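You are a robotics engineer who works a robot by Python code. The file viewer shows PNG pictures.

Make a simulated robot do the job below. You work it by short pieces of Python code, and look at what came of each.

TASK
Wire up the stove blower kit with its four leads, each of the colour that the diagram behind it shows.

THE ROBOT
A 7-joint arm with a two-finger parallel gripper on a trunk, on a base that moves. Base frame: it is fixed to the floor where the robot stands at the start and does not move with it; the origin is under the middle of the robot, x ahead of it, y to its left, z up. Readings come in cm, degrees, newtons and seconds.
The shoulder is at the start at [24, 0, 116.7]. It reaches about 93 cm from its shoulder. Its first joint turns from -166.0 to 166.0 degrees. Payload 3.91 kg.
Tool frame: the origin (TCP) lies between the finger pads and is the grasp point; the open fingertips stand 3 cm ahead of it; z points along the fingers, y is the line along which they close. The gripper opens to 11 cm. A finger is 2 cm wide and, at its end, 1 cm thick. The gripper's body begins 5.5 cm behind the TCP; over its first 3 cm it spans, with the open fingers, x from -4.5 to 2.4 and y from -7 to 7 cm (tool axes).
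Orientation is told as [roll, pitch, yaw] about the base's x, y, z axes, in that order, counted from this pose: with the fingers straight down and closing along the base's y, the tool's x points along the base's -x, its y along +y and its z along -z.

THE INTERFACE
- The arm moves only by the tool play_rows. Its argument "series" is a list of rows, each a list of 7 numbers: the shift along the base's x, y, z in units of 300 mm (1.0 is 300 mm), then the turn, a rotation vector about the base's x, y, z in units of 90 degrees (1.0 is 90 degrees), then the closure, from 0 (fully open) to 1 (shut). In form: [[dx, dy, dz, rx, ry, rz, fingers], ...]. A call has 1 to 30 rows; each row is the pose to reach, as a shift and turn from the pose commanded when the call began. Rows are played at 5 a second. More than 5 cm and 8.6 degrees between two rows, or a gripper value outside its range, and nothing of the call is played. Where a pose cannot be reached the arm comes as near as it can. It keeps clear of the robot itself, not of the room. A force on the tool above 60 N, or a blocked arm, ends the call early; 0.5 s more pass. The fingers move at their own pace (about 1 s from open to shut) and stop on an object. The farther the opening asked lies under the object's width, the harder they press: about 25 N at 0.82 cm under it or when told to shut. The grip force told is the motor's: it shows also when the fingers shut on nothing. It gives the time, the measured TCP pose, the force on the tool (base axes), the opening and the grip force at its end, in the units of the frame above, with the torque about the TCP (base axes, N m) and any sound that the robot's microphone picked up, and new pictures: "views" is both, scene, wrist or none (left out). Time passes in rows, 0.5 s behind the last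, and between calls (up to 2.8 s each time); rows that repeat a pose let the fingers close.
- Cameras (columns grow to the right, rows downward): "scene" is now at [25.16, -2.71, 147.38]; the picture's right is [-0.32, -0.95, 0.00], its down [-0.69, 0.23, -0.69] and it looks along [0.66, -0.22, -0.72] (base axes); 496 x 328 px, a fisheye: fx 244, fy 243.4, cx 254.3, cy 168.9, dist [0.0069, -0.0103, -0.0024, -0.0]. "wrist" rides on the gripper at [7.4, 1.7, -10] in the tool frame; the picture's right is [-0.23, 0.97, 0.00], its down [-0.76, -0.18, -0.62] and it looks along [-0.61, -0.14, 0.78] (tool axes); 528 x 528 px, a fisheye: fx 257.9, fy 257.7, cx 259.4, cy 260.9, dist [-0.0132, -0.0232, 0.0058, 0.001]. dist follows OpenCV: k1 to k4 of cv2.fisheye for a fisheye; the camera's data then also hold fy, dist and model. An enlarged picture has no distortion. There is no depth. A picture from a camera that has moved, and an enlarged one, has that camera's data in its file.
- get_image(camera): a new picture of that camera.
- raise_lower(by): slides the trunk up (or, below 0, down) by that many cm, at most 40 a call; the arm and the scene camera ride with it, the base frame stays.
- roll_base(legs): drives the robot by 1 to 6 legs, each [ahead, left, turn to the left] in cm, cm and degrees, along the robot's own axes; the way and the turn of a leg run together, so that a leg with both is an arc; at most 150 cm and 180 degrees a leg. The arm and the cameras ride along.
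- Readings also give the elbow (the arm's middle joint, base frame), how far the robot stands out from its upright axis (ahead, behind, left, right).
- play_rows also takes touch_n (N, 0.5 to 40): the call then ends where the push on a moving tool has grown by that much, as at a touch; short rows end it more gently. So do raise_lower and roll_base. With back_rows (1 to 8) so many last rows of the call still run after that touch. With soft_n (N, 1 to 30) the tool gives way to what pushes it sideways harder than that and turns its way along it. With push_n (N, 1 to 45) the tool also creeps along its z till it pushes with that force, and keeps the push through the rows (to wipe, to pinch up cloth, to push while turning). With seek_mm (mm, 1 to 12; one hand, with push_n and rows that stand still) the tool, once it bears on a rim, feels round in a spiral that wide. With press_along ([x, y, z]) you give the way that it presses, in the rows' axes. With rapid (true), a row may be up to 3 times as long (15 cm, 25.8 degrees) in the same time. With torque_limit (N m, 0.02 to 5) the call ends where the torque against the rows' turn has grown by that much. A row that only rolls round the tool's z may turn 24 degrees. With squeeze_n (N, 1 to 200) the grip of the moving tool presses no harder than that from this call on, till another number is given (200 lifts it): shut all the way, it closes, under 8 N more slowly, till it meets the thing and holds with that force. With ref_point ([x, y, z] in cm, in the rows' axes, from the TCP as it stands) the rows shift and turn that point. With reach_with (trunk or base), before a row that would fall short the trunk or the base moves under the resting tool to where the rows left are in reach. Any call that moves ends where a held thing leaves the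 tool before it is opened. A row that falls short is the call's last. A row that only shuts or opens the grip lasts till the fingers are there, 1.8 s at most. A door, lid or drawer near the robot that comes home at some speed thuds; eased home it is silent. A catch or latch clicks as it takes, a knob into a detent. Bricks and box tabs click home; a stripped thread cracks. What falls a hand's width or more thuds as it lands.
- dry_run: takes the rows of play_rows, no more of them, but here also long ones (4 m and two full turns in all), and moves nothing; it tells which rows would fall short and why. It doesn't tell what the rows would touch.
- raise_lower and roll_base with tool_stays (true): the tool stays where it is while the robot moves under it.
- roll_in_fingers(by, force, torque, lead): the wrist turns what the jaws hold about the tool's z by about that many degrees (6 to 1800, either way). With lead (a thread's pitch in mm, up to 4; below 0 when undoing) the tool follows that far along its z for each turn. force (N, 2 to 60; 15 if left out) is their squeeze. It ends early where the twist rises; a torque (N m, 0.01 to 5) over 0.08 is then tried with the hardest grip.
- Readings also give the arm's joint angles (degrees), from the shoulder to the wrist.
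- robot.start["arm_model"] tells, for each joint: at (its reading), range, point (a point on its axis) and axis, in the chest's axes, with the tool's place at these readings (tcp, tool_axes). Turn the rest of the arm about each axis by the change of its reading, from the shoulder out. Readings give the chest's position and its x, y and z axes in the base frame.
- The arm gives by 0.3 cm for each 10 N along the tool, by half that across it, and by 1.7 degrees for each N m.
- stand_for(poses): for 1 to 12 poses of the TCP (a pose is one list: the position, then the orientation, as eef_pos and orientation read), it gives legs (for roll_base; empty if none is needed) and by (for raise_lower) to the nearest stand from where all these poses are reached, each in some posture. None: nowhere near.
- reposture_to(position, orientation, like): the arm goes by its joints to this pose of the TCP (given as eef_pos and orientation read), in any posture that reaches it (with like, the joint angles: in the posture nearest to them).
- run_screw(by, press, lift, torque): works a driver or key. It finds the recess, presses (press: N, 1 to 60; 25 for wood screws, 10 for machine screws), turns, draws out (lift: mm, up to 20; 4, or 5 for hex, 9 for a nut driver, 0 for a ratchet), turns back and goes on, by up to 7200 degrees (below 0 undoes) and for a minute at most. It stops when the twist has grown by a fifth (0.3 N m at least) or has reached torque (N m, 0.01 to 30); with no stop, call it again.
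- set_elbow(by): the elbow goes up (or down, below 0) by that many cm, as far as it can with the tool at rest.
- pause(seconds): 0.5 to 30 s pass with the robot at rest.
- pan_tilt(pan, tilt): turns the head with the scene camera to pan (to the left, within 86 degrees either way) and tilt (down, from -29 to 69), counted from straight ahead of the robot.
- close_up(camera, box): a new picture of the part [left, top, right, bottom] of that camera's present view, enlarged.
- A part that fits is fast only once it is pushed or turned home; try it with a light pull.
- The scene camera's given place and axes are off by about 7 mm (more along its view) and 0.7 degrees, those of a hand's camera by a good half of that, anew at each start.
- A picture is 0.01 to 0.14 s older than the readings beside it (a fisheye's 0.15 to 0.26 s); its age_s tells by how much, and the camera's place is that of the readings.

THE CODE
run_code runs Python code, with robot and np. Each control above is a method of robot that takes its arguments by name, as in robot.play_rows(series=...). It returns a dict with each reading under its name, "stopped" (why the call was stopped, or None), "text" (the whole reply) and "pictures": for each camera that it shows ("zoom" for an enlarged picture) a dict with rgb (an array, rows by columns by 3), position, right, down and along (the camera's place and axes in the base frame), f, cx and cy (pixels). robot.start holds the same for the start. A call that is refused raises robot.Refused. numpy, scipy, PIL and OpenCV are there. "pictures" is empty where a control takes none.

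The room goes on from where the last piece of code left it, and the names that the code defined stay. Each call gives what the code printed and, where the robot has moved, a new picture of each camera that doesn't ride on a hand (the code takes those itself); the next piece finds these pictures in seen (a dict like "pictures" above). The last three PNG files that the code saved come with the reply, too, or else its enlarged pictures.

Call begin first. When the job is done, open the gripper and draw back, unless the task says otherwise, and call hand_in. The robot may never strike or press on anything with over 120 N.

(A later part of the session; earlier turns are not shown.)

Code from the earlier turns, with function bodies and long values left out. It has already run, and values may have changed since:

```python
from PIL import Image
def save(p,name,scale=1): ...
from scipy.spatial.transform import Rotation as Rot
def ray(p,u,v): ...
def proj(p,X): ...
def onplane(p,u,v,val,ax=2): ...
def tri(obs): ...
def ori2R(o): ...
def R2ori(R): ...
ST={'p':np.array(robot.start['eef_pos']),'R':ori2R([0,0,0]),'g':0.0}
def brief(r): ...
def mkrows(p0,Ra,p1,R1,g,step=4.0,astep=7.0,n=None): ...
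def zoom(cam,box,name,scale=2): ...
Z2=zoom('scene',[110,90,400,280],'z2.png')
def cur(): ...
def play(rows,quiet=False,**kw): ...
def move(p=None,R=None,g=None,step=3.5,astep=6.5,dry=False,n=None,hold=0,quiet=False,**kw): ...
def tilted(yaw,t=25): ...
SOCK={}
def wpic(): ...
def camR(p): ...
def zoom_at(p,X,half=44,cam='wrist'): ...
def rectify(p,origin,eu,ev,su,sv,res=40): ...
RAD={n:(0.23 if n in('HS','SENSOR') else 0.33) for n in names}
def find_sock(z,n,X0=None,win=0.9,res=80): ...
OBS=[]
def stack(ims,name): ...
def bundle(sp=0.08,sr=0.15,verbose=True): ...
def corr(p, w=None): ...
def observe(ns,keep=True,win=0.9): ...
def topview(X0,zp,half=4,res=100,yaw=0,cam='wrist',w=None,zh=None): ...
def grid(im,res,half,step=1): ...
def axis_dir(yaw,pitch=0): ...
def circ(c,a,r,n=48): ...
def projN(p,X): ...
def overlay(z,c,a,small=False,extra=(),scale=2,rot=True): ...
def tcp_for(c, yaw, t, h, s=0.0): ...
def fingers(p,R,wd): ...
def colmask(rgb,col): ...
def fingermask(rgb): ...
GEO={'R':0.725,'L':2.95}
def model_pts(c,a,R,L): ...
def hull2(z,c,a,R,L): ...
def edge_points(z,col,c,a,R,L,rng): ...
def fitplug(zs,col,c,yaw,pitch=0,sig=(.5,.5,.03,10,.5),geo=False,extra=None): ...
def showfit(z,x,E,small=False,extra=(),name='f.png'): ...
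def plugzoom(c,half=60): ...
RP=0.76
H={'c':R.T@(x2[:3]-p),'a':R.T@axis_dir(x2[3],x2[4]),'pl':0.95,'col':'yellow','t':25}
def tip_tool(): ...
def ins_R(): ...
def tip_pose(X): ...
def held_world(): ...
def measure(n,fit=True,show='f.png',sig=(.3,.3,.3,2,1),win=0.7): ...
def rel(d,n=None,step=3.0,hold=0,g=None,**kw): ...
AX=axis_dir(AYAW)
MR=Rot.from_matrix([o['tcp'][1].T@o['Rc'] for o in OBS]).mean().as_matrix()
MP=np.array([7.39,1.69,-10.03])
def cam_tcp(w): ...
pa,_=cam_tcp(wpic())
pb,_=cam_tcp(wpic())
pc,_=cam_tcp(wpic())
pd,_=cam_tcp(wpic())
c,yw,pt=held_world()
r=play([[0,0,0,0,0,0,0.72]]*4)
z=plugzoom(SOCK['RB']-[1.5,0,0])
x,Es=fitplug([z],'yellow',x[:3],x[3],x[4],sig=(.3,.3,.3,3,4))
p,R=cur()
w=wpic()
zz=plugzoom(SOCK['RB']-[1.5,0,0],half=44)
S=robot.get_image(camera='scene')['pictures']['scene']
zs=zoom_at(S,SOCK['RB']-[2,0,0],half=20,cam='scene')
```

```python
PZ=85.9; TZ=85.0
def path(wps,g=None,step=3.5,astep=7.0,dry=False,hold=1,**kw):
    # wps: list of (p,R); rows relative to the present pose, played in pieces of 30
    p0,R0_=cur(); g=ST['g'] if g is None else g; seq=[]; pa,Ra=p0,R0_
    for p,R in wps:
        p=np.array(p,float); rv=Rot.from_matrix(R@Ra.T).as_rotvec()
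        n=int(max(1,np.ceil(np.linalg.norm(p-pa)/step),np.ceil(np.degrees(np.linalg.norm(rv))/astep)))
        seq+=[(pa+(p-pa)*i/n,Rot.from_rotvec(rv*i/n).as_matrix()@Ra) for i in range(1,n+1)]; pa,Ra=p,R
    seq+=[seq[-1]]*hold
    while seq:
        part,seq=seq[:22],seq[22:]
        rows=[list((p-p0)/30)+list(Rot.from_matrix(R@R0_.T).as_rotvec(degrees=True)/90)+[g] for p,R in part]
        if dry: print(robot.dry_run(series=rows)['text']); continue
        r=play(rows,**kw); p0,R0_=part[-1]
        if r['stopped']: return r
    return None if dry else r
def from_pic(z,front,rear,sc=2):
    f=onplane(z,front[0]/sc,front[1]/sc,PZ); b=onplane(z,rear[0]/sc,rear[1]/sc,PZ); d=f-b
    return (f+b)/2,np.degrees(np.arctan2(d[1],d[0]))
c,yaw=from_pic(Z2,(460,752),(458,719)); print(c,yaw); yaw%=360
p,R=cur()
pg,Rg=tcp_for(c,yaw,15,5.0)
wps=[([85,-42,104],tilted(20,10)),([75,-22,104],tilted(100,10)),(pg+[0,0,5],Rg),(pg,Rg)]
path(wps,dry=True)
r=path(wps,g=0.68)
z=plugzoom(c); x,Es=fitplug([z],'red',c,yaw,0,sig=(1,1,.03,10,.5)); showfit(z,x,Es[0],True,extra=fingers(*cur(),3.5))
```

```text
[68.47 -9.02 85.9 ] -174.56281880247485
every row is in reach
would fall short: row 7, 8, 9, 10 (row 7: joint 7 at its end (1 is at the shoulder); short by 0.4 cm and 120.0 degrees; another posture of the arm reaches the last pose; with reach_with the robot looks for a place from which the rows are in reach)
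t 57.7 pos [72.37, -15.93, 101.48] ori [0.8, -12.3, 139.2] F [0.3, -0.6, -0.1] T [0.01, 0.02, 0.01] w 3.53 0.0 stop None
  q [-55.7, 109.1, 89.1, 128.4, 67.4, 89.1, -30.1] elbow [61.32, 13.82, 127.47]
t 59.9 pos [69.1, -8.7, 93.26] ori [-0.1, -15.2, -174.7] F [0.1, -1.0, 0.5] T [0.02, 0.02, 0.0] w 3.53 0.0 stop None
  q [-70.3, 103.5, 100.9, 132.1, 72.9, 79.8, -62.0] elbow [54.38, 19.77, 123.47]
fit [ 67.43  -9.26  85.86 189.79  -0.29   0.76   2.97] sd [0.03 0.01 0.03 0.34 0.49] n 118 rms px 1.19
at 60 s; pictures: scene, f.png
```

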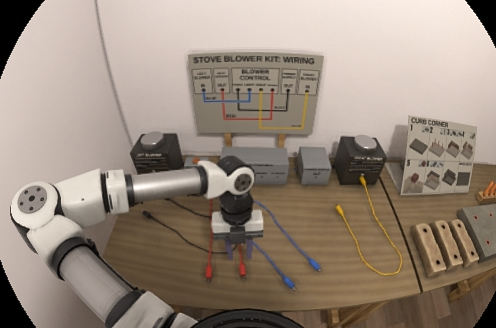

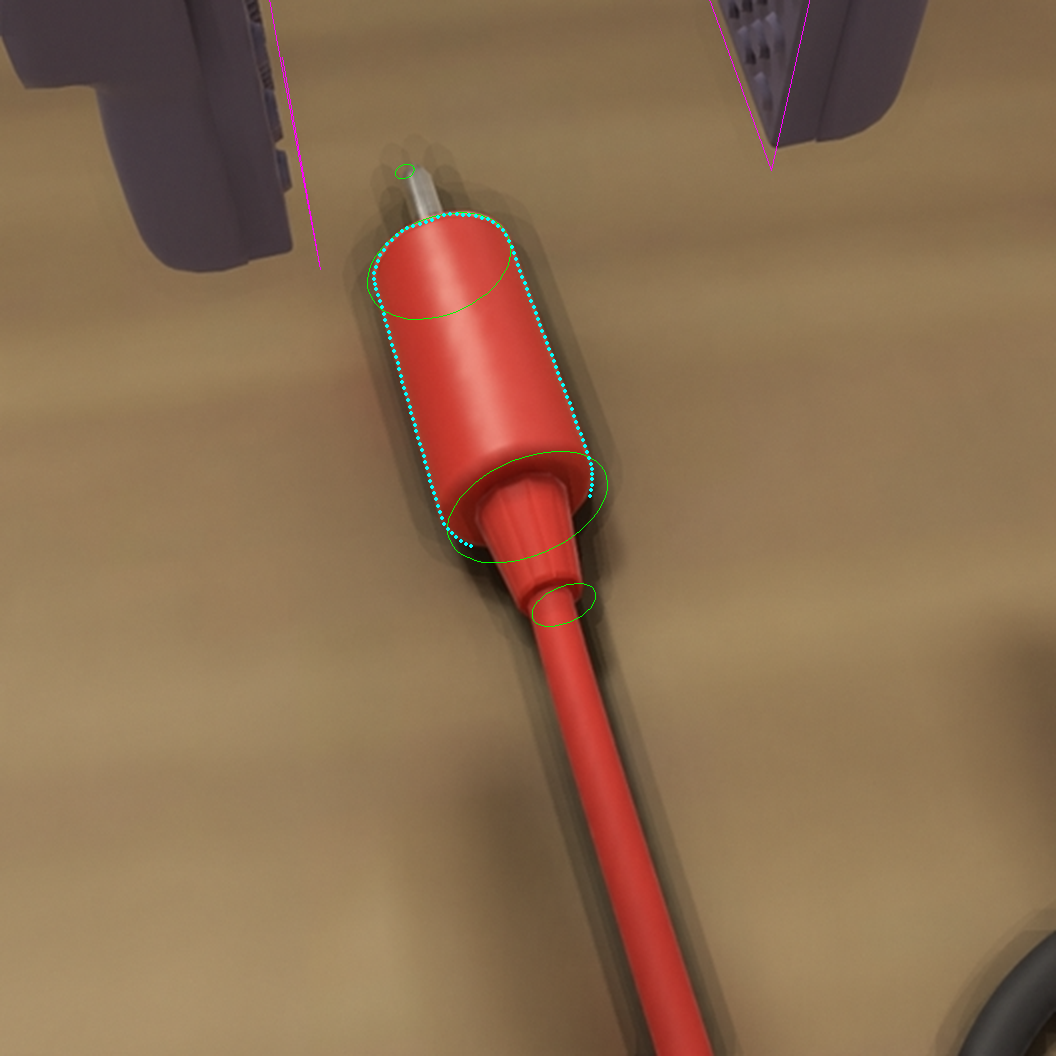

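```python
GEO.update(R=0.71,L=2.97)
x,Es=fitplug([z],'red',x[:3]*[1,1,0]+[0,0,85.85],186,0,sig=(1,1,.02,10,.3),geo=True)
p,R=tcp_for(x[:3],x[3],15,1.8); move(p,R,hold=2)
z=plugzoom(x[:3]); x,Es=fitplug([z],'red',x[:3],x[3],0,sig=(1,1,.02,10,.3),geo=True)
I1=showfit(z,x,Es[0],True,extra=fingers(*cur(),3.5),name=None)
def descend(x,t,s=0.0):
    pc,Rc=cam_tcp(wpic()); p,R=tcp_for(x[:3],x[3],t,0.7,s); p0,R0_=cur()
    move(p0+(p-pc),R,hold=1,quiet=True)
    r=rel([0,0,-1.3],n=13,touch_n=2.5); p,R=cur(); print(' touch z',(p+R@[1,0,3])[2])
    return r
r=descend(x,15,s=-0.05)
rel([0,0,0.08],hold=1)
z=plugzoom(x[:3]); x,Es=fitplug([z],'red',x[:3],x[3],0,sig=(1,1,.02,10,.3),geo=True)
I2=showfit(z,x,Es[0],True,extra=fingers(*cur(),3.5),name=None)
p,R=cam_tcp(wpic()); print('in tool',R.T@(x[:3]-p),R.T@axis_dir(x[3],x[4]),(p+R@[1,0,3])[2])
def pair(I1,I2,name='f.png'): Image.fromarray(np.hstack([I1,I2])).resize((1584,792),Image.LANCZOS).save(name)
pair(I1,I2)
```

```text
fit [ 67.37  -9.27  85.85 188.09  -0.02   0.72   2.95] sd [0.02 0.   0.02 0.2  0.3 ] n 116 rms px 0.23
t 60.7 pos [68.16, -9.3, 90.16] ori [-0.1, -15.0, -171.9] F [0.0, 0.3, -0.5] T [0.01, 0.0, 0.0] w 3.53 0.0 stop None
  q [-70.0, 101.2, 105.1, 133.6, 77.8, 76.8, -66.7] elbow [54.51, 20.24, 121.87]
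fit [ 66.98  -9.4   85.85 188.24  -0.03   0.74   3.07] sd [0.02 0.   0.02 0.16 0.3 ] n 118 rms px 0.27
t 63.4 pos [67.94, -9.32, 88.07] ori [-0.1, -15.0, -171.9] F [1.0, -0.2, -1.0] T [-0.02, 0.0, 0.0] w 3.53 0.0 stop stopped in row 8: the force on the tool changed by as much as was asked; the commanded pose now lies on the row's line, as far along as the tool got
  q [-69.1, 99.9, 108.0, 133.2, 80.5, 75.4, -67.4] elbow [54.73, 20.35, 120.8]
 touch z 84.91340788959664
t 63.9 pos [67.96, -9.41, 88.25] ori [-0.2, -15.0, -171.9] F [-0.3, 0.2, 0.2] T [-0.01, -0.01, -0.03] w 3.53 0.1 stop None
  q [-69.1, 100.0, 107.8, 133.3, 80.4, 75.5, -67.4] elbow [54.73, 20.35, 120.8]
fit [ 67.11  -9.4   85.85 188.29  -0.04   0.74   3.08] sd [0.02 0.   0.02 0.15 0.3 ] n 117 rms px 0.27
in tool [-0.33 -0.23  2.53] [-0.97  0.    0.26] 85.05607386278385
at 64 s; pictures: scene, f.png
```

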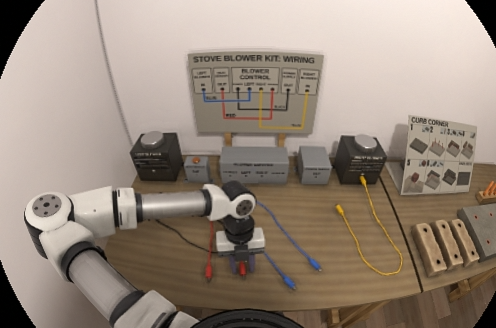

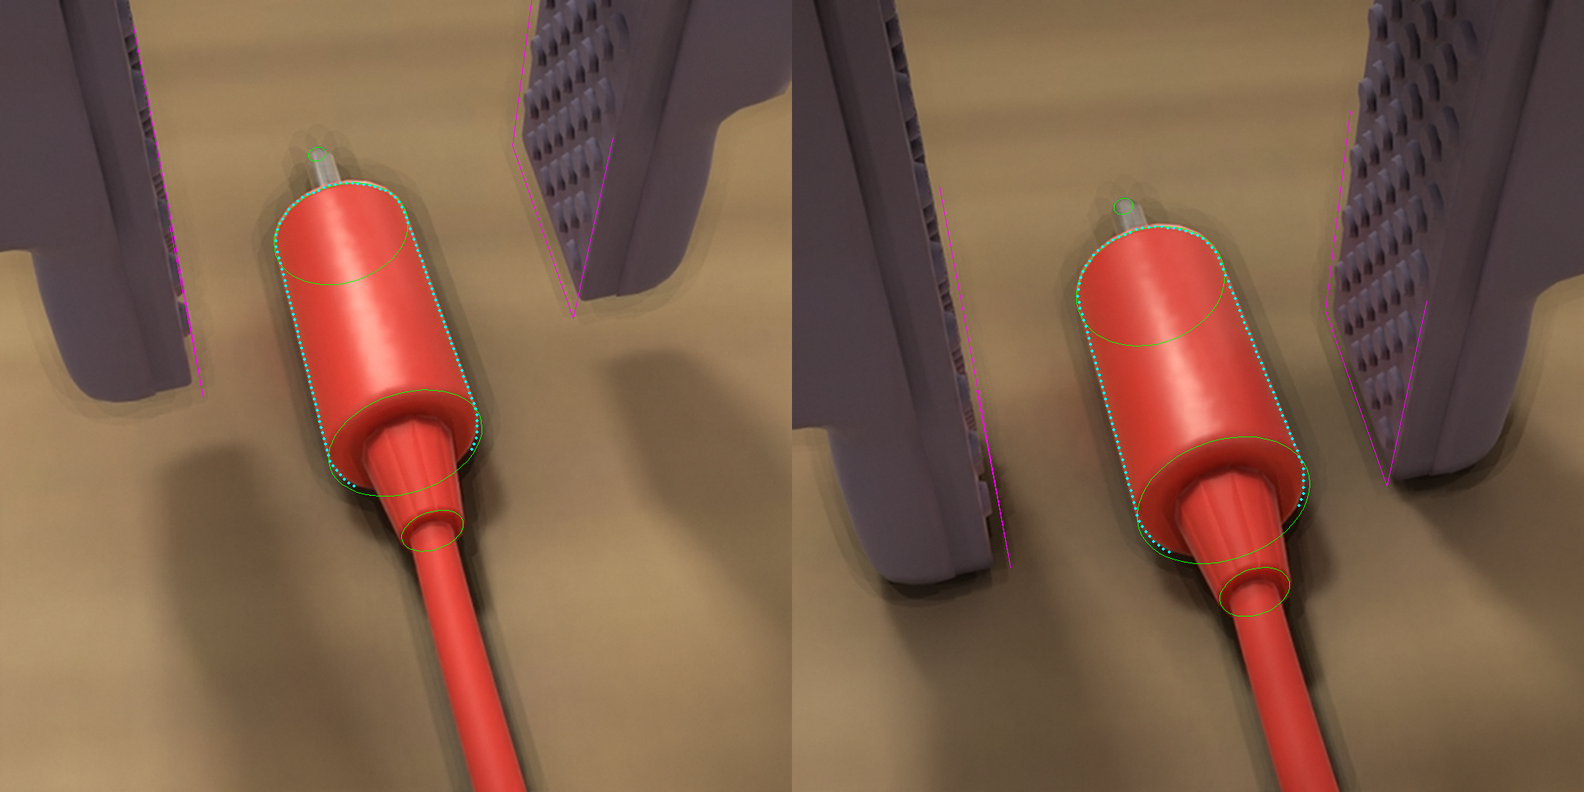

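```python
GEO.update(R=0.72,L=3.0); RP=0.72
def held_world(w=None):
    p,R=cam_tcp(wpic() if w is None else w); a=R@H['a']; return p+R@H['c'],np.degrees(np.arctan2(a[1],a[0])),np.degrees(np.arcsin(a[2]))
def grab(x,col,t,pl):
    z=plugzoom(x[:3]); x,Es=fitplug([z],col,x[:3],x[3],0,sig=(1,1,.5,10,.2))
    p,R=cam_tcp(wpic()); H.update(c=R.T@(x[:3]-p),a=R.T@axis_dir(x[3],x[4]),pl=pl,col=col,t=t); print(' before',H['c'],H['a'])
    play([[0,0,0,0,0,0,0.8]]*2+[[0,0,0,0,0,0,1]]*4)
    H['a'][1]=0; H['c'][1]=-0.12
    rel([0,0,2.5],hold=1)
    c,yw,pt=held_world(); z=plugzoom(c); x,Es=fitplug([z],col,c,yw,pt,sig=(.1,.1,.1,1,.5))
    p,R=cam_tcp(wpic()); H.update(c=R.T@(x[:3]-p),a=R.T@axis_dir(x[3],x[4])); print(' after',H['c'],H['a'])
    return showfit(z,x,Es[0],pl>1.2,name=None)
I=grab(x,'red',15,1.4); I.save('f.png')
p,R=cur()
r=path([(p+[1,0,6],R),([74,-10,98],tilted(135,15)),([78,-12,98],tilted(90,15))],step=2.0,astep=5)
def scene_zoom(box=[110,90,400,280],name='s.png'):
    z=robot.close_up(camera='scene',box=box)['pictures']['zoom']; save(z,name,2); return z
save(wpic(),'w.png',1.5)
```

```text
fit [ 67.38  -9.41  86.11 188.29  -0.01   0.72   3.  ] sd [0.03 0.   0.03 0.14 0.19] n 116 rms px 0.27
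 before [-0.14 -0.18  2.21] [-0.97  0.    0.26]
t 66.1 pos [67.96, -9.39, 88.24] ori [0.5, -15.0, -172.0] F [-0.9, -1.1, -0.1] T [0.02, 0.02, -0.02] w 1.37 25.3 stop None
  q [-69.5, 99.8, 107.8, 133.2, 80.3, 75.3, -66.9] elbow [54.59, 20.07, 120.4]
t 66.7 pos [68.04, -9.26, 90.88] ori [0.5, -14.9, -172.1] F [-0.7, 0.5, 0.9] T [0.0, 0.0, 0.02] w 1.37 25.1 stop None
  q [-70.7, 101.9, 104.0, 134.0, 76.5, 76.8, -66.2] elbow [54.36, 20.01, 121.79]
fit [  67.17   -9.48   88.57 -171.84   -0.24    0.72    3.  ] sd [0.05 0.01 0.04 0.29 0.46] n 40 rms px 0.58
 after [-0.14 -0.01  2.3 ] [-0.97  0.    0.26]
t 71.6 pos [76.68, -11.68, 97.97] ori [-0.2, -14.9, 103.6] F [-1.0, -1.4, 0.2] T [0.04, -0.01, 0.03] w 1.37 25.2 stop None
  q [-56.0, 104.4, 93.6, 125.7, 82.6, 93.5, 7.8] elbow [61.93, 14.68, 123.83]
t 72.6 pos [77.87, -12.07, 97.72] ori [-0.2, -14.9, 90.2] F [0.7, 0.4, -0.7] T [0.04, 0.01, 0.01] w 1.37 25.2 stop None
  q [-54.9, 104.2, 93.7, 125.6, 85.8, 92.8, 20.0] elbow [62.07, 14.45, 124.12]
at 73 s; pictures: scene, f.png, w.png
```

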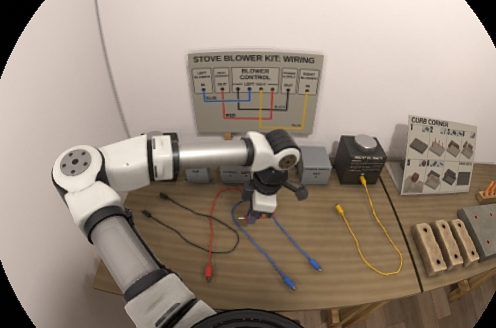

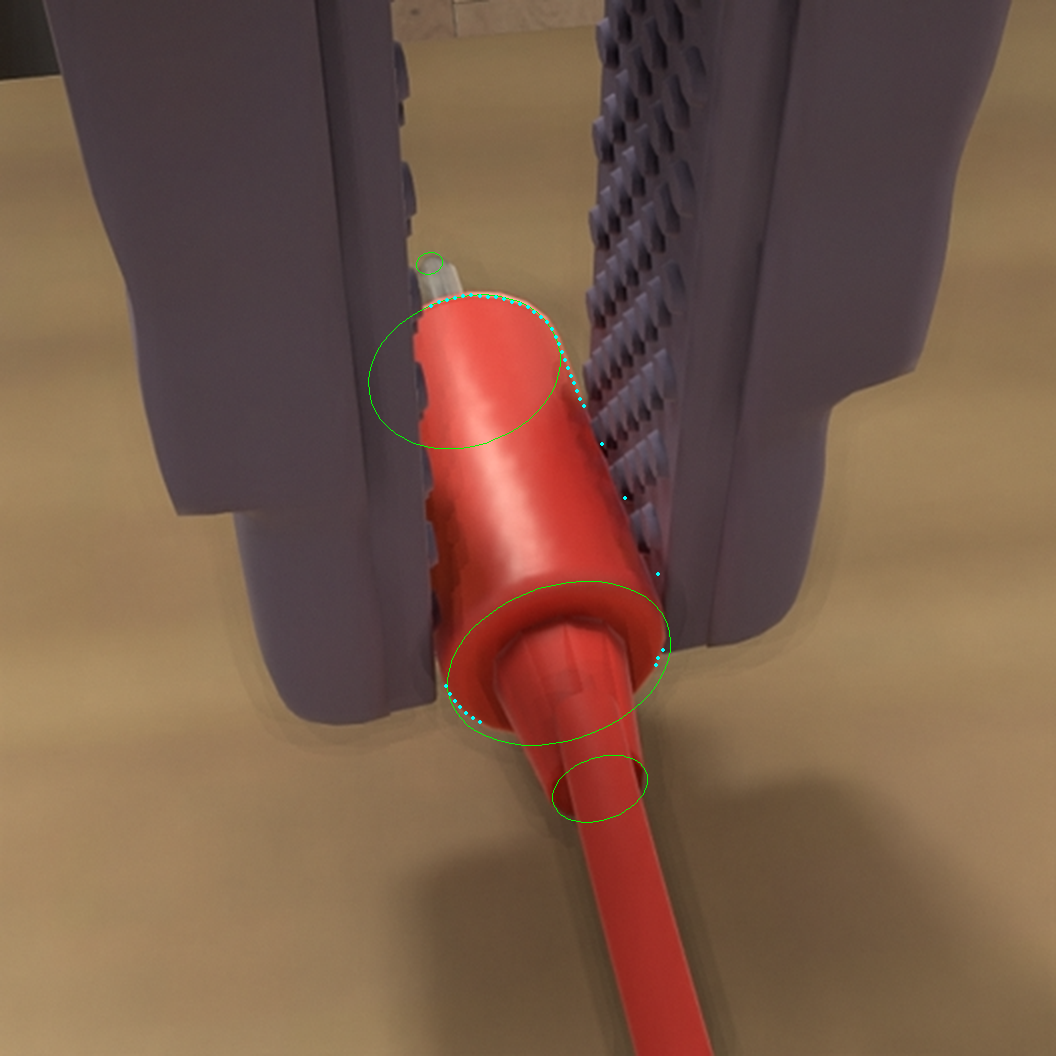

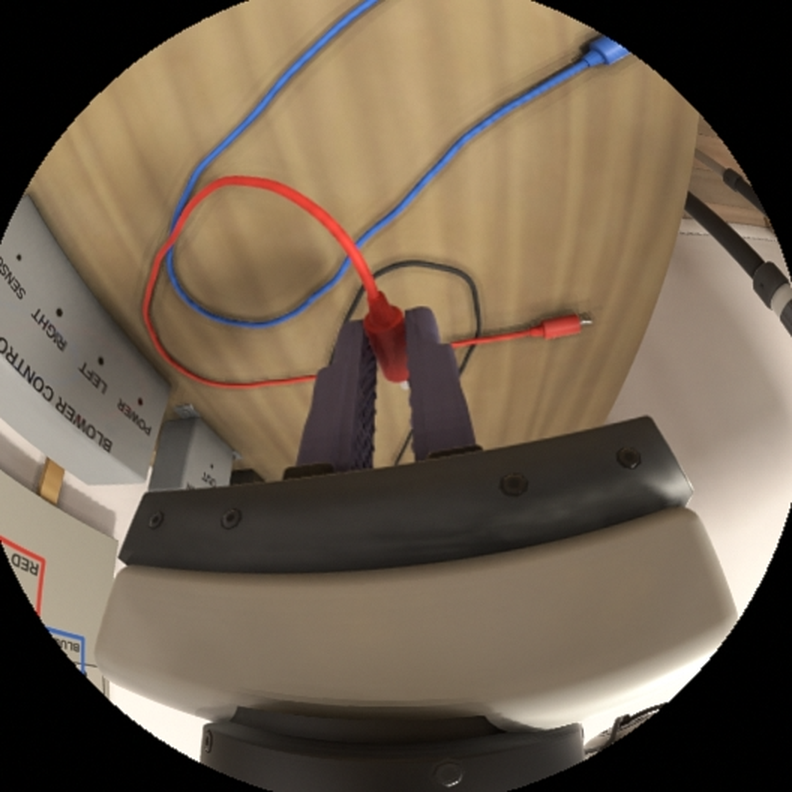

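```python
pi_,Ri=tip_pose(SOCK['SENSOR']-4*AX)
r=path([([82,-16,98],tilted(45,15)),([87,-20,97],Ri),(pi_,Ri)],step=2.0,astep=5,hold=2)
save(wpic(),'w.png',1.5)
def measure(n,fit=False,show='f.png',sig=(.1,.1,.1,1,.5),win=0.7):
    w=wpic(); c,yw,pt=held_world(w); z=corr(zoom_at(corr(w),c+[1.5,0,0],half=60),w); p,R=cam_tcp(w)
    x,Es=fitplug([z],H['col'],c,yw,pt,sig=sig)
    cc,aa=R.T@(x[:3]-p),R.T@axis_dir(x[3],x[4]); print(' in tool',cc,aa,'kept',H['c'])
    if fit: H['c']=cc; H['a']=aa
    X,sc,r0,vis=find_sock(z,n,win=win)
    tip=x[:3]+axis_dir(x[3],x[4])*(GEO['L']/2+H['pl']); print(' socket',X,round(sc,2),'tip',tip,'diff',X-tip,'diff(kept)',X-(p+R@tip_tool()))
    I=showfit(z,x,Es[0],small=H['pl']>1.2,extra=[circ(X,axis_dir(0),RAD[n]+.1)],name=show)
    return X,tip,sc,z,I
X,tip,sc,z,I=measure('SENSOR')
```

```text
t 77.4 pos [89.7, -20.3, 94.22] ori [0.1, -15.2, -0.5] F [-0.2, 0.6, -0.9] T [-0.01, -0.04, -0.03] w 1.37 24.9 stop None
  q [-45.4, 97.7, 97.1, 112.2, 99.8, 74.7, 111.3] elbow [66.75, 10.89, 119.77]
t 78.3 pos [92.43, -20.43, 91.48] ori [0.1, -15.2, -0.5] F [0.1, -0.5, 0.3] T [0.03, 0.02, -0.02] w 1.37 24.9 stop None
  q [-42.7, 95.3, 100.0, 106.4, 101.9, 72.5, 113.8] elbow [68.09, 9.47, 117.94]
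fit [ 93.05 -20.42  89.14  -0.15   0.04   0.72   3.  ] sd [0.04 0.01 0.04 0.26 0.44] n 50 rms px 0.41
 in tool [-0.16 -0.01  2.33] [-0.97  0.01  0.26] kept [-0.14 -0.01  2.3 ]
 socket [ 99.96 -20.78  88.6 ] 0.16 tip [ 95.95 -20.42  89.14] diff [ 4.   -0.35 -0.54] diff(kept) [ 4.03 -0.34 -0.57]
at 78 s; pictures: scene, w.png, f.png
```

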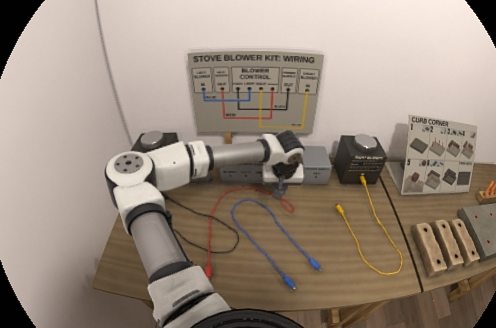

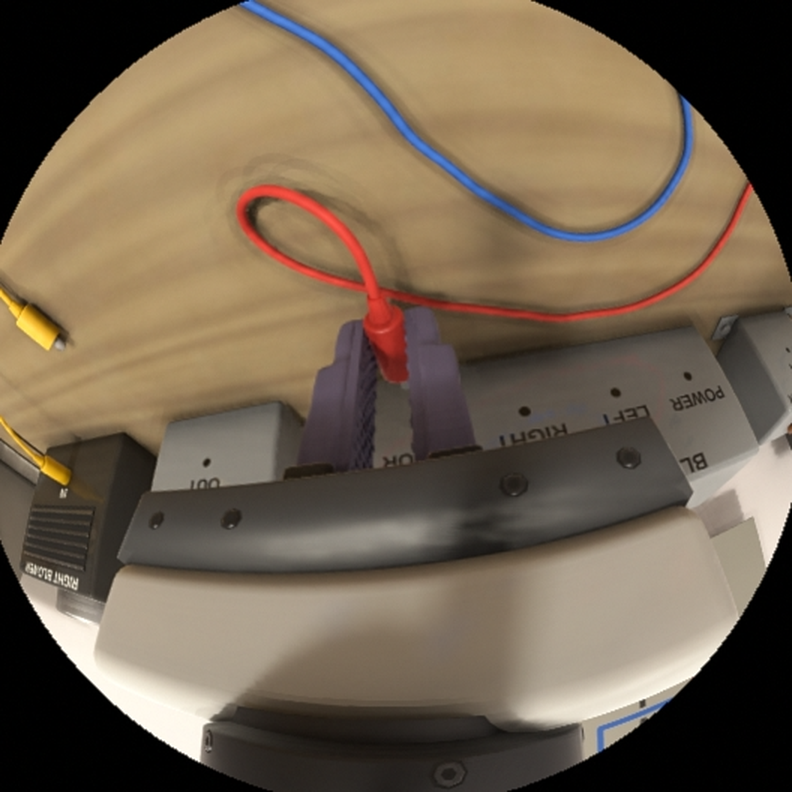

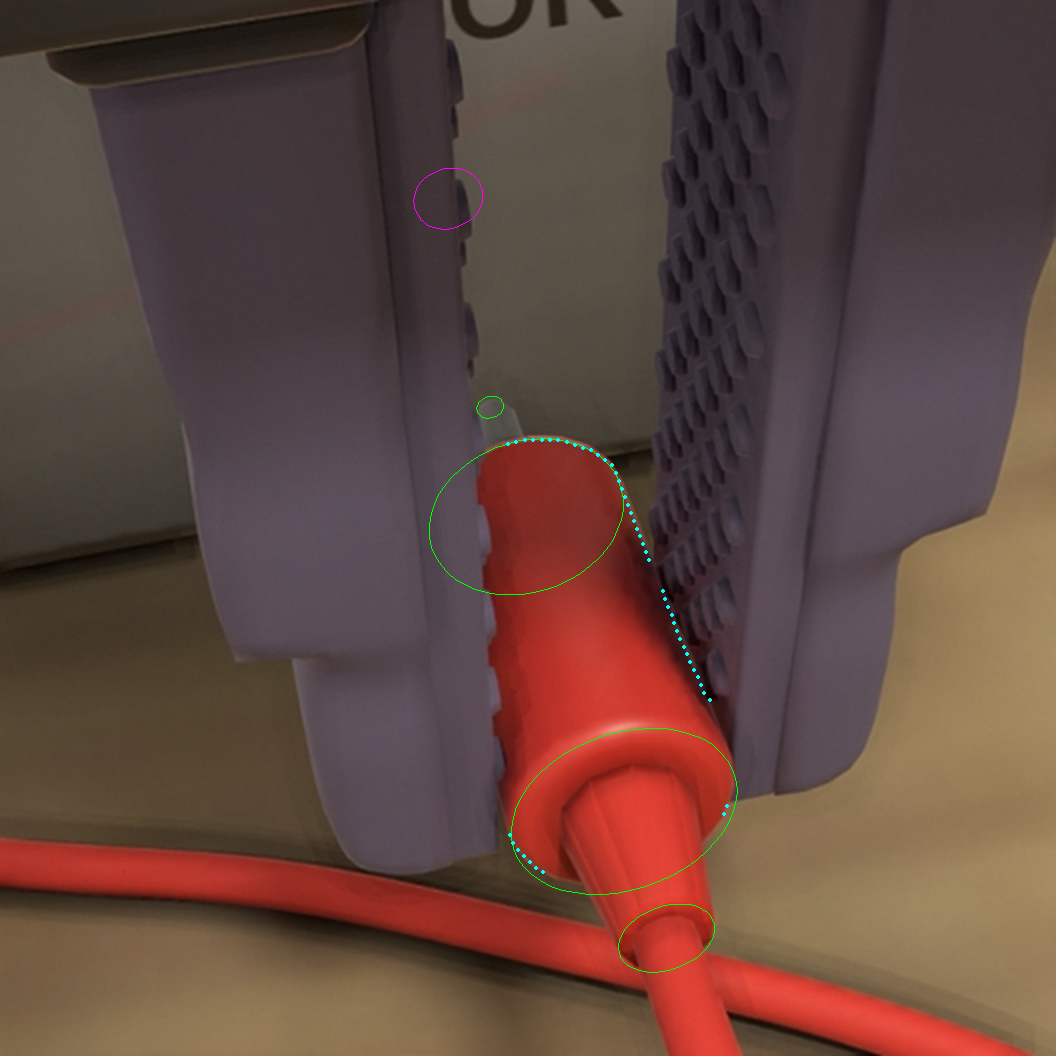

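```python
rel(SOCK['SENSOR']-tip-AX*1.2+[0,0.45,0],hold=2)
X,tip,sc,z,I=measure('SENSOR')
```

```text
t 79.1 pos [95.1, -19.68, 91.39] ori [0.1, -15.2, -0.5] F [-0.3, -0.4, -1.0] T [-0.01, -0.01, -0.01] w 1.37 25.0 stop None
  q [-41.2, 93.3, 99.4, 100.5, 102.0, 72.6, 118.2] elbow [68.61, 9.02, 117.09]
fit [ 96.09 -19.87  89.22   0.27   0.06   0.72   3.  ] sd [0.04 0.01 0.04 0.27 0.45] n 46 rms px 0.37
 in tool [-0.15  0.    2.3 ] [-0.97  0.01  0.26] kept [-0.14 -0.01  2.3 ]
 socket [ 99.96 -20.4   89.35] 0.91 tip [ 98.99 -19.85  89.23] diff [ 0.97 -0.55  0.13] diff(kept) [ 0.98 -0.5   0.12]
at 79 s; pictures: scene, f.png
```

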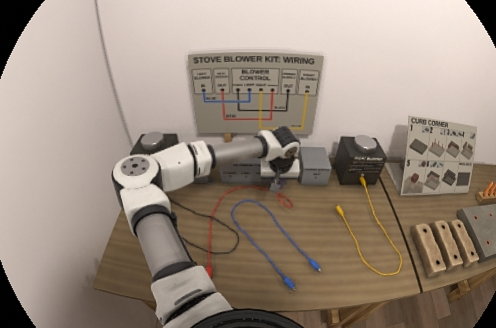

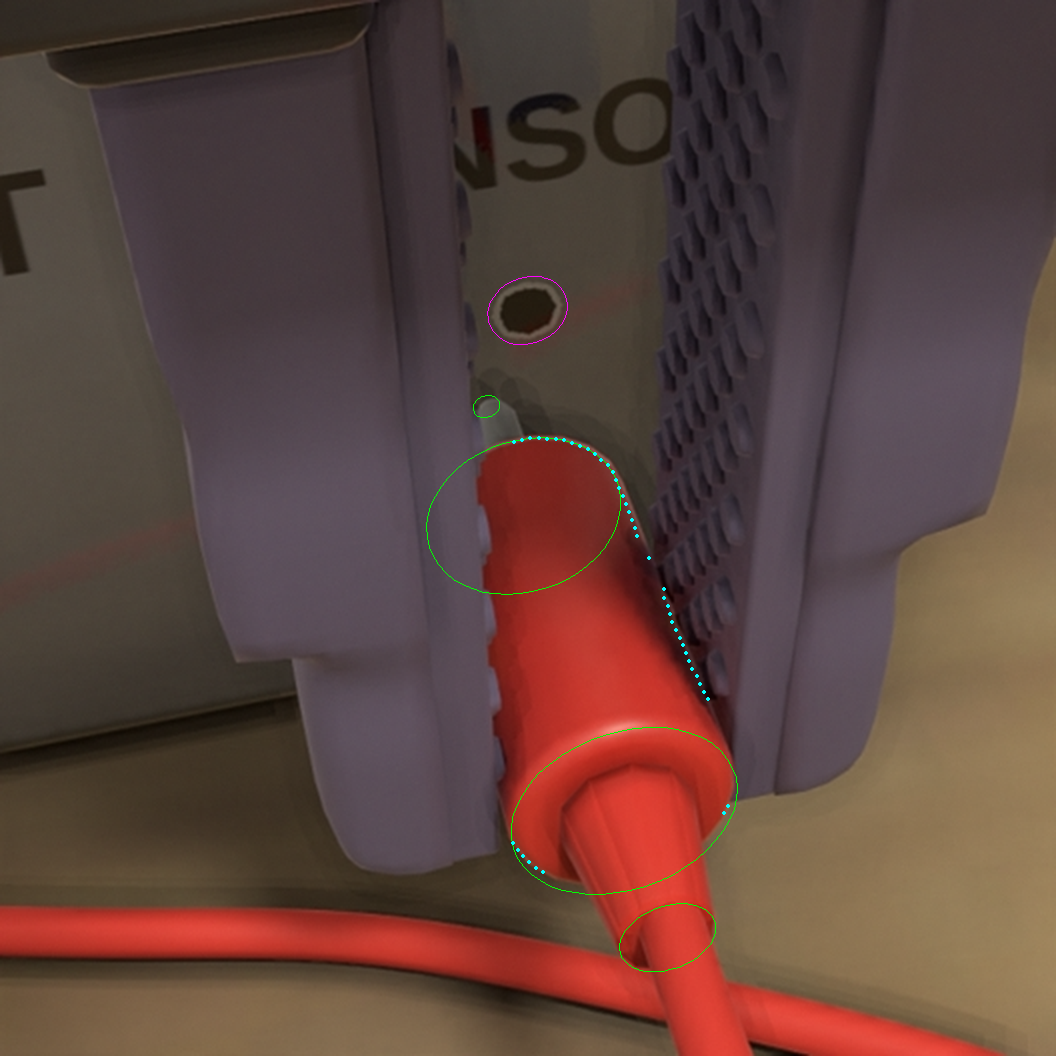

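```python
rel([0.55,-0.47,0.02],hold=2)
X,tip,sc,z,I1=measure('SENSOR',show=None)
pa,_=cam_tcp(wpic()); ta=cur()[0]
r=rel(AX*1.6,n=16,touch_n=3)
pc,_=cam_tcp(wpic()); print(pc-pa,cur()[0]-ta)
z=plugzoom(SOCK['SENSOR']-[1.5,0,0]); pair(I1,overlay(z,None,None))
```

```text
t 79.7 pos [95.82, -20.17, 91.27] ori [0.1, -15.2, -0.5] F [-0.7, 0.0, 0.1] T [-0.01, 0.0, 0.0] w 1.37 24.7 stop None
  q [-40.1, 93.2, 99.4, 99.1, 101.8, 72.7, 118.6] elbow [68.96, 8.38, 117.21]
fit [ 96.46 -20.21  89.17   0.26  -0.02   0.72   3.  ] sd [0.04 0.01 0.04 0.27 0.45] n 47 rms px 0.4
 in tool [-0.14  0.    2.29] [-0.97  0.01  0.26] kept [-0.14 -0.01  2.3 ]
 socket [ 99.96 -20.36  89.07] 0.78 tip [ 99.36 -20.19  89.17] diff [ 0.59 -0.17 -0.11] diff(kept) [ 0.59 -0.12 -0.11]
t 82.1 pos [96.46, -20.23, 91.65] ori [0.0, -15.2, -0.6] F [-0.4, -2.5, -0.5] T [-0.05, -0.03, -0.07] w 1.37 24.8 stop stopped in row 9: the force on the tool changed by as much as was asked; the commanded pose now lies on the row's line, as far along as the tool got
  q [-39.5, 93.2, 99.2, 97.5, 101.4, 72.5, 119.7] elbow [69.4, 8.07, 117.02]
[ 0.8  -0.05  0.14] [ 0.64 -0.06  0.38]
at 82 s; pictures: scene, f.png
```

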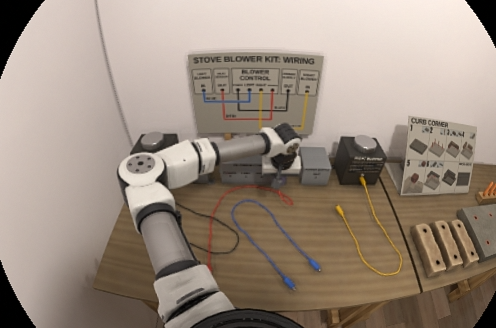

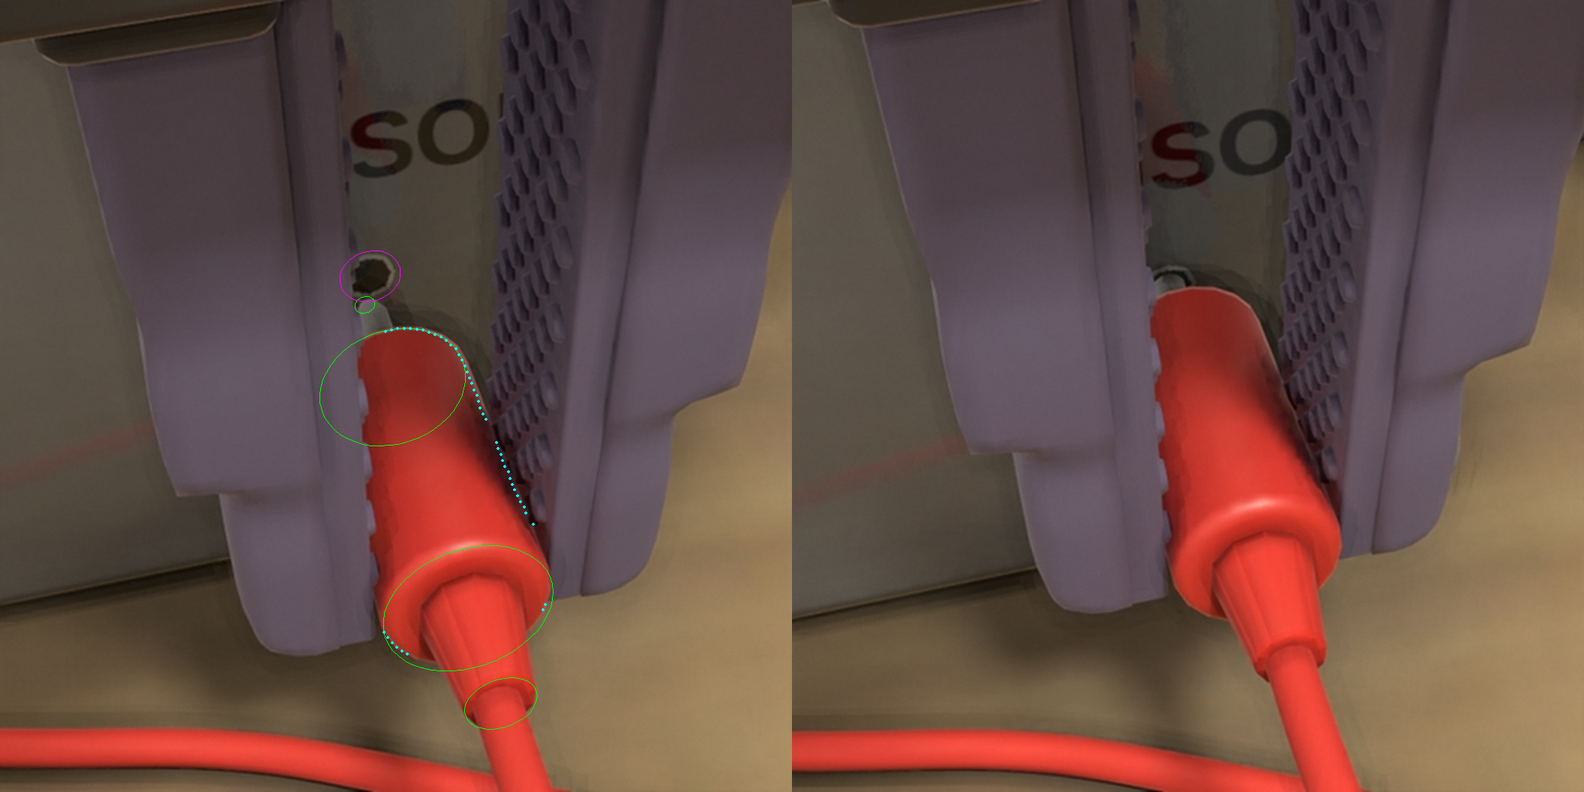

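```python
r=rel([0,-0.06,-0.02],hold=3); print(r.get('mean force'))
ta=cur()[0]
r=rel(AX*1.8,n=18,touch_n=14); print(r['text'])
pd,_=cam_tcp(wpic()); print(pd-pa,cur()[0]-ta)
w=wpic(); p,R=cam_tcp(w); print('front face',p+R@(H['c']+H['a']*1.5))
z=plugzoom(SOCK['SENSOR']-[1.5,0,0]); overlay(z,None,None).save('f.png')
```

```text
t 82.9 pos [96.46, -20.22, 91.65] ori [-0.1, -15.2, -0.6] F [-0.9, -3.0, -0.8] T [-0.05, -0.02, -0.12] w 1.37 25.3 stop None
  q [-39.5, 93.1, 99.2, 97.5, 101.4, 72.5, 119.8] elbow [69.11, 7.78, 117.06]
[-0.26, -2.57, -0.45]
t 87.0 pos [97.5, -20.22, 91.52] ori [0.2, -14.8, -0.6] F [-3.7, -1.0, 1.5] T [-0.01, 0.03, -0.06] w 1.37 25.4 stop stopped in row 18: the force on the tool changed by as much as was asked; the commanded pose now lies on the row's line, as far along as the tool got
  q [-38.2, 93.0, 99.2, 94.7, 100.5, 72.6, 121.4] elbow [69.46, 7.35, 116.93]
clock: 87.0
eef_pos: [97.5, -20.22, 91.52]
orientation: [0.2, -14.8, -0.6]
contact_force: [-3.7, -1.0, 1.5]
ft_torque: [-0.01, 0.03, -0.06]
grip_width: 1.37
grasp_force: 25.4
joint angles: [-38.2, 93.0, 99.2, 94.7, 100.5, 72.6, 121.4]
elbow: [69.46, 7.35, 116.93]
joints allow a turn about the tool's z of: [50.0, -320.0]
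trunk travel left (down, up): [-67.2, 1.1]
robot x, y, heading: [15.36, -11.93, -0.1]
stands out: [85.3, 34.0, 34.0, 34.0]
chest position: [29.12, -12.09, 115.8]
chest axes: [[1.0, -0.0024, 0.0005], [0.0024, 1.0, 0.0], [-0.0005, 0.0, 1.0]]
head pan, tilt: [0.0, 42.0]
heard: snap
stopped in row 18: the force on the tool changed by as much as was asked; the commanded pose now lies on the row's line, as far along as the tool got
[ 1.81 -0.    0.24] [ 1.04  0.   -0.13]
front face [ 99.77 -20.23  89.39]
at 87 s; pictures: scene, f.png
```

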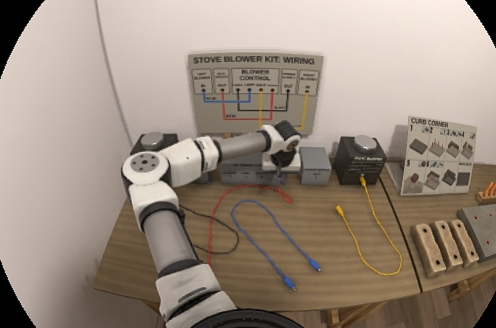

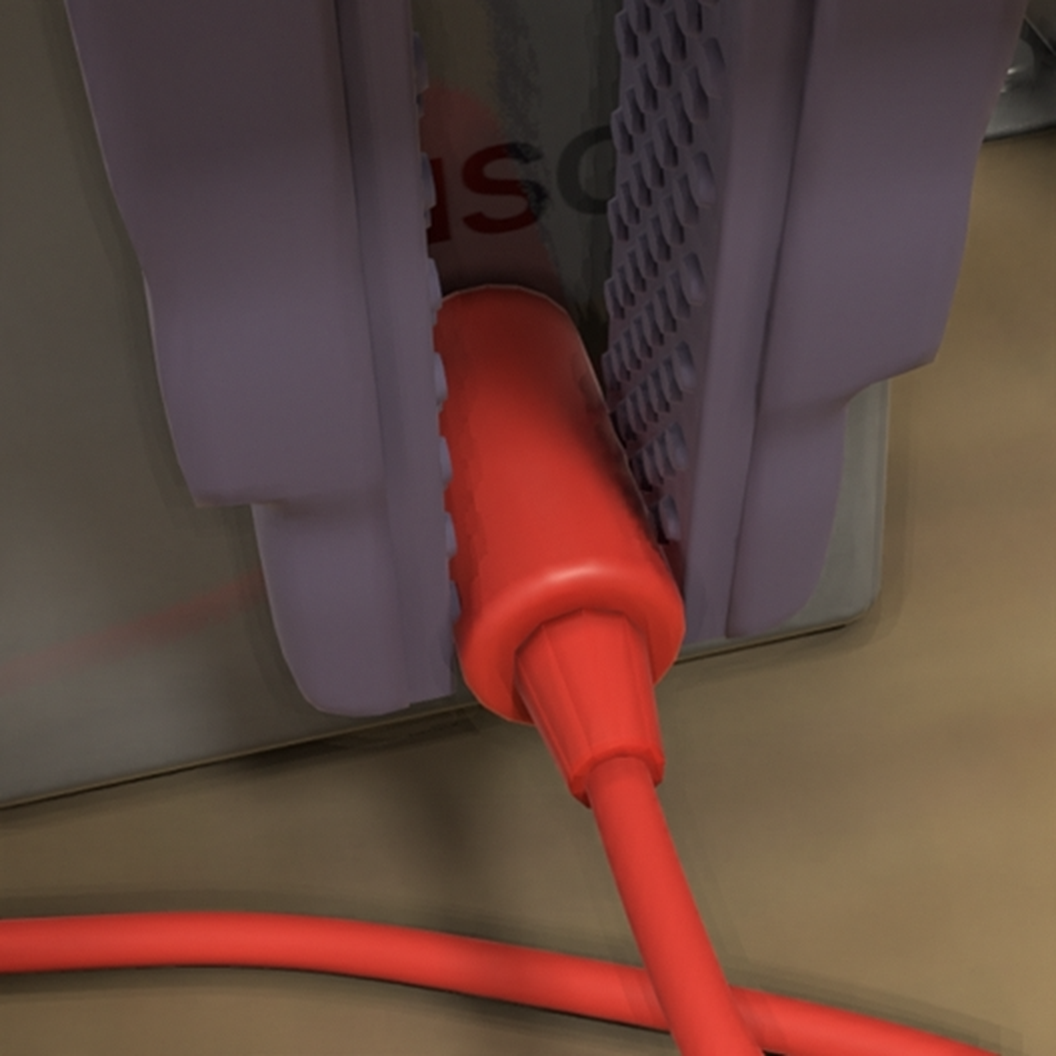

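```python
def pulltest():
    for i in range(5):
        r=rel(-AX*0.05,hold=2,quiet=True); f=r.get('mean force',r['contact_force']); print('  pull',i,f,[l for l in r['text'].split('\n') if 'heard' in l])
        if f[0]>2.0: break
    r=rel(AX*0.7,n=12,touch_n=12); print([l for l in r['text'].split('\n') if 'heard' in l])
    return r
pulltest()
def release(n,t=5):
    play([[0,0,0,0,0,0,0.74]]*4,quiet=True)
    p,R=cur(); move(p+[-0.5,0,3.5],R,quiet=True)
def inspect(n,name='f.png'):
    zz=plugzoom(SOCK[n]-[1.5,0,0],half=44); I=overlay(zz,None,None,extra=[circ(SOCK[n],AX,RP),circ(SOCK[n]-AX*3,AX,RP)])
    if name: I.save(name)
    return I
release('SENSOR')
p,R=cur(); move([100.5,-20.2,103],tilted(0,-12),hold=1,dry=True)
move([95,-20.2,102],tilted(0,0),hold=1)
inspect('SENSOR'); save(wpic(),'w.png',1.5)
```

```text
pull 0 [-2.33, -2.02, 2.21] []
  pull 1 [0.05, -1.55, 2.42] []
  pull 2 [0.67, -0.92, 2.19] []
  pull 3 [2.94, -0.67, 2.2] []
t 92.3 pos [97.5, -20.22, 91.52] ori [0.2, -14.8, -0.6] F [-3.2, 0.8, 2.0] T [0.04, 0.07, 0.03] w 1.37 24.6 stop stopped in row 10: the force on the tool changed by as much as was asked; the commanded pose now lies on the row's line, as far along as the tool got
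  q [-38.2, 93.1, 99.3, 94.7, 100.5, 72.6, 121.3] elbow [69.71, 7.39, 117.15]
[]
every row is in reach
t 95.8 pos [94.92, -20.25, 102.07] ori [-0.3, -0.4, -0.1] F [-0.2, -0.2, 0.7] T [0.01, 0.01, 0.01] w 2.87 0.1 stop None
  q [-36.2, 100.1, 90.5, 87.9, 79.9, 89.5, 128.3] elbow [69.88, 5.9, 122.53]
at 96 s; pictures: scene, f.png, w.png
```

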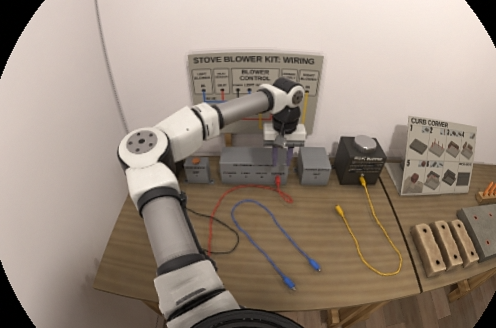

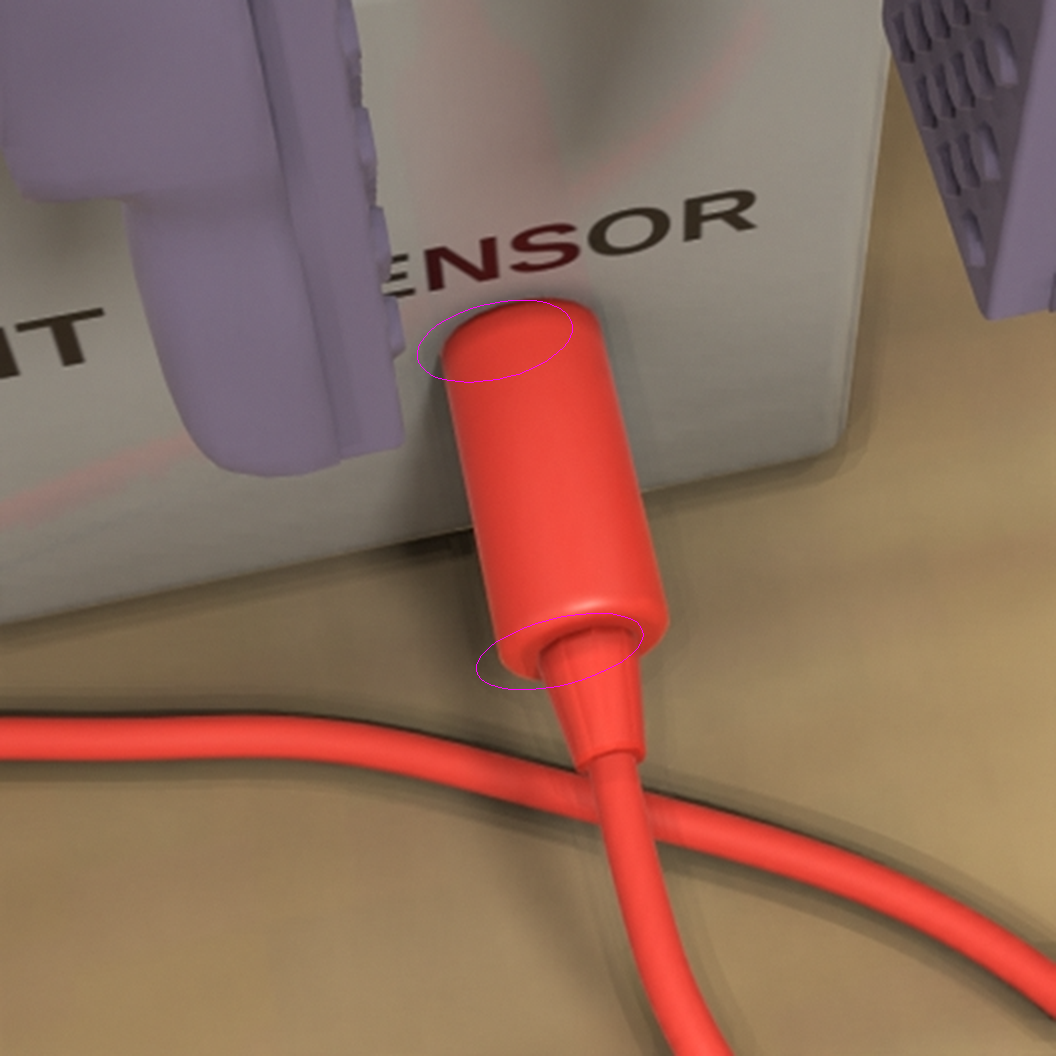

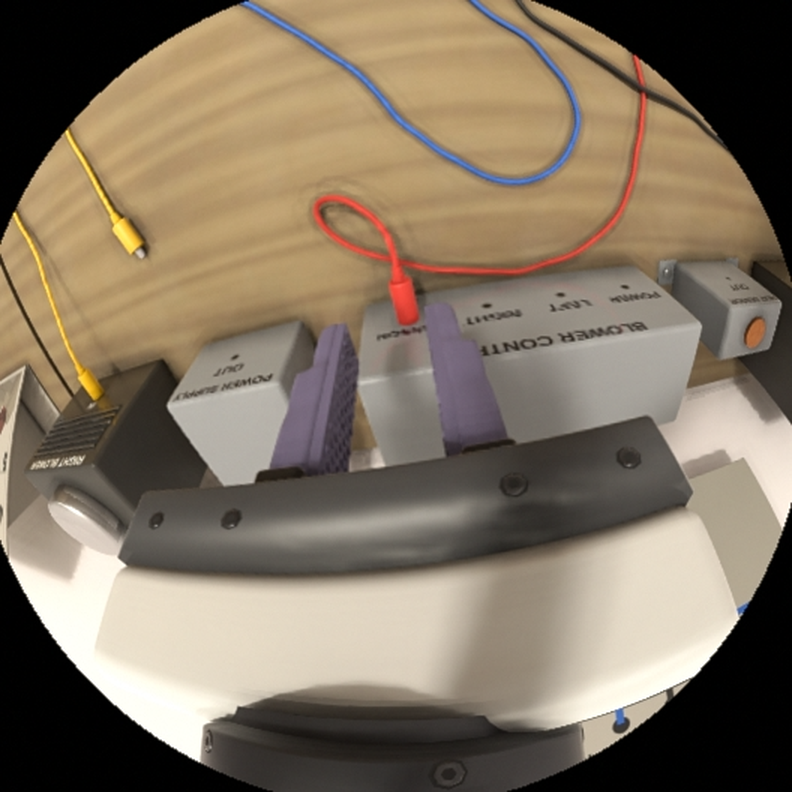

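```python
GEO.update(R=0.76,L=2.97); RP=0.76
c,yaw=from_pic(Z2,(679,730),(660,707)); print(c,yaw); yaw%=360; c=c+[-1,-0.2,0]
pg,Rg=tcp_for(c,yaw,15,5.0)
wps=[([85,-22,104],tilted(60,10)),([76,-25,104],tilted(140,10)),(pg+[0,0,5],Rg),(pg,Rg)]
r=path(wps,g=0.68,hold=2)
z=plugzoom(c); x,Es=fitplug([z],'blue',c,yaw,0,sig=(1,1,.03,10,.3),geo=True); I1=showfit(z,x,Es[0],name=None)
p,R=tcp_for(x[:3],x[3],15,1.8); move(p,R,hold=2)
z=plugzoom(x[:3]); x,Es=fitplug([z],'blue',x[:3]*[1,1,0]+[0,0,86.05],x[3],0,sig=(1,1,.02,10,.3),geo=True)
I2=showfit(z,x,Es[0],extra=fingers(*cur(),3.5),name=None); pair(I1,I2)
```

```text
[ 70.  -28.7  85.9] -148.48735423130552
t 100.5 pos [75.65, -25.32, 103.32] ori [0.2, -10.5, 146.9] F [0.7, -0.2, 0.0] T [0.0, 0.0, -0.01] w 3.58 0.1 stop None
  q [-39.8, 110.8, 89.8, 117.7, 64.0, 88.3, -42.8] elbow [67.37, 6.28, 128.16]
t 103.5 pos [69.96, -28.5, 92.96] ori [-0.2, -15.0, -148.3] F [-0.4, 0.6, 0.4] T [-0.03, -0.01, -0.01] w 3.58 0.1 stop None
  q [-40.1, 105.7, 103.4, 127.7, 70.3, 64.1, -110.8] elbow [68.17, 7.71, 124.51]
fit [ 68.38 -29.28  85.9  214.7   -0.01   0.73   3.02] sd [0.03 0.01 0.03 0.33 0.3 ] n 74 rms px 0.27
t 104.3 pos [68.92, -28.86, 90.06] ori [0.1, -15.0, -145.3] F [0.1, -0.1, -0.4] T [0.01, -0.01, 0.03] w 3.58 0.0 stop None
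  q [-38.9, 104.4, 107.7, 129.2, 75.2, 59.8, -116.4] elbow [68.61, 7.23, 123.71]
fit [ 68.55 -29.21  86.05 215.01  -0.     0.71   2.99] sd [0.02 0.01 0.02 0.27 0.3 ] n 71 rms px 0.22
at 104 s; pictures: scene, f.png
```

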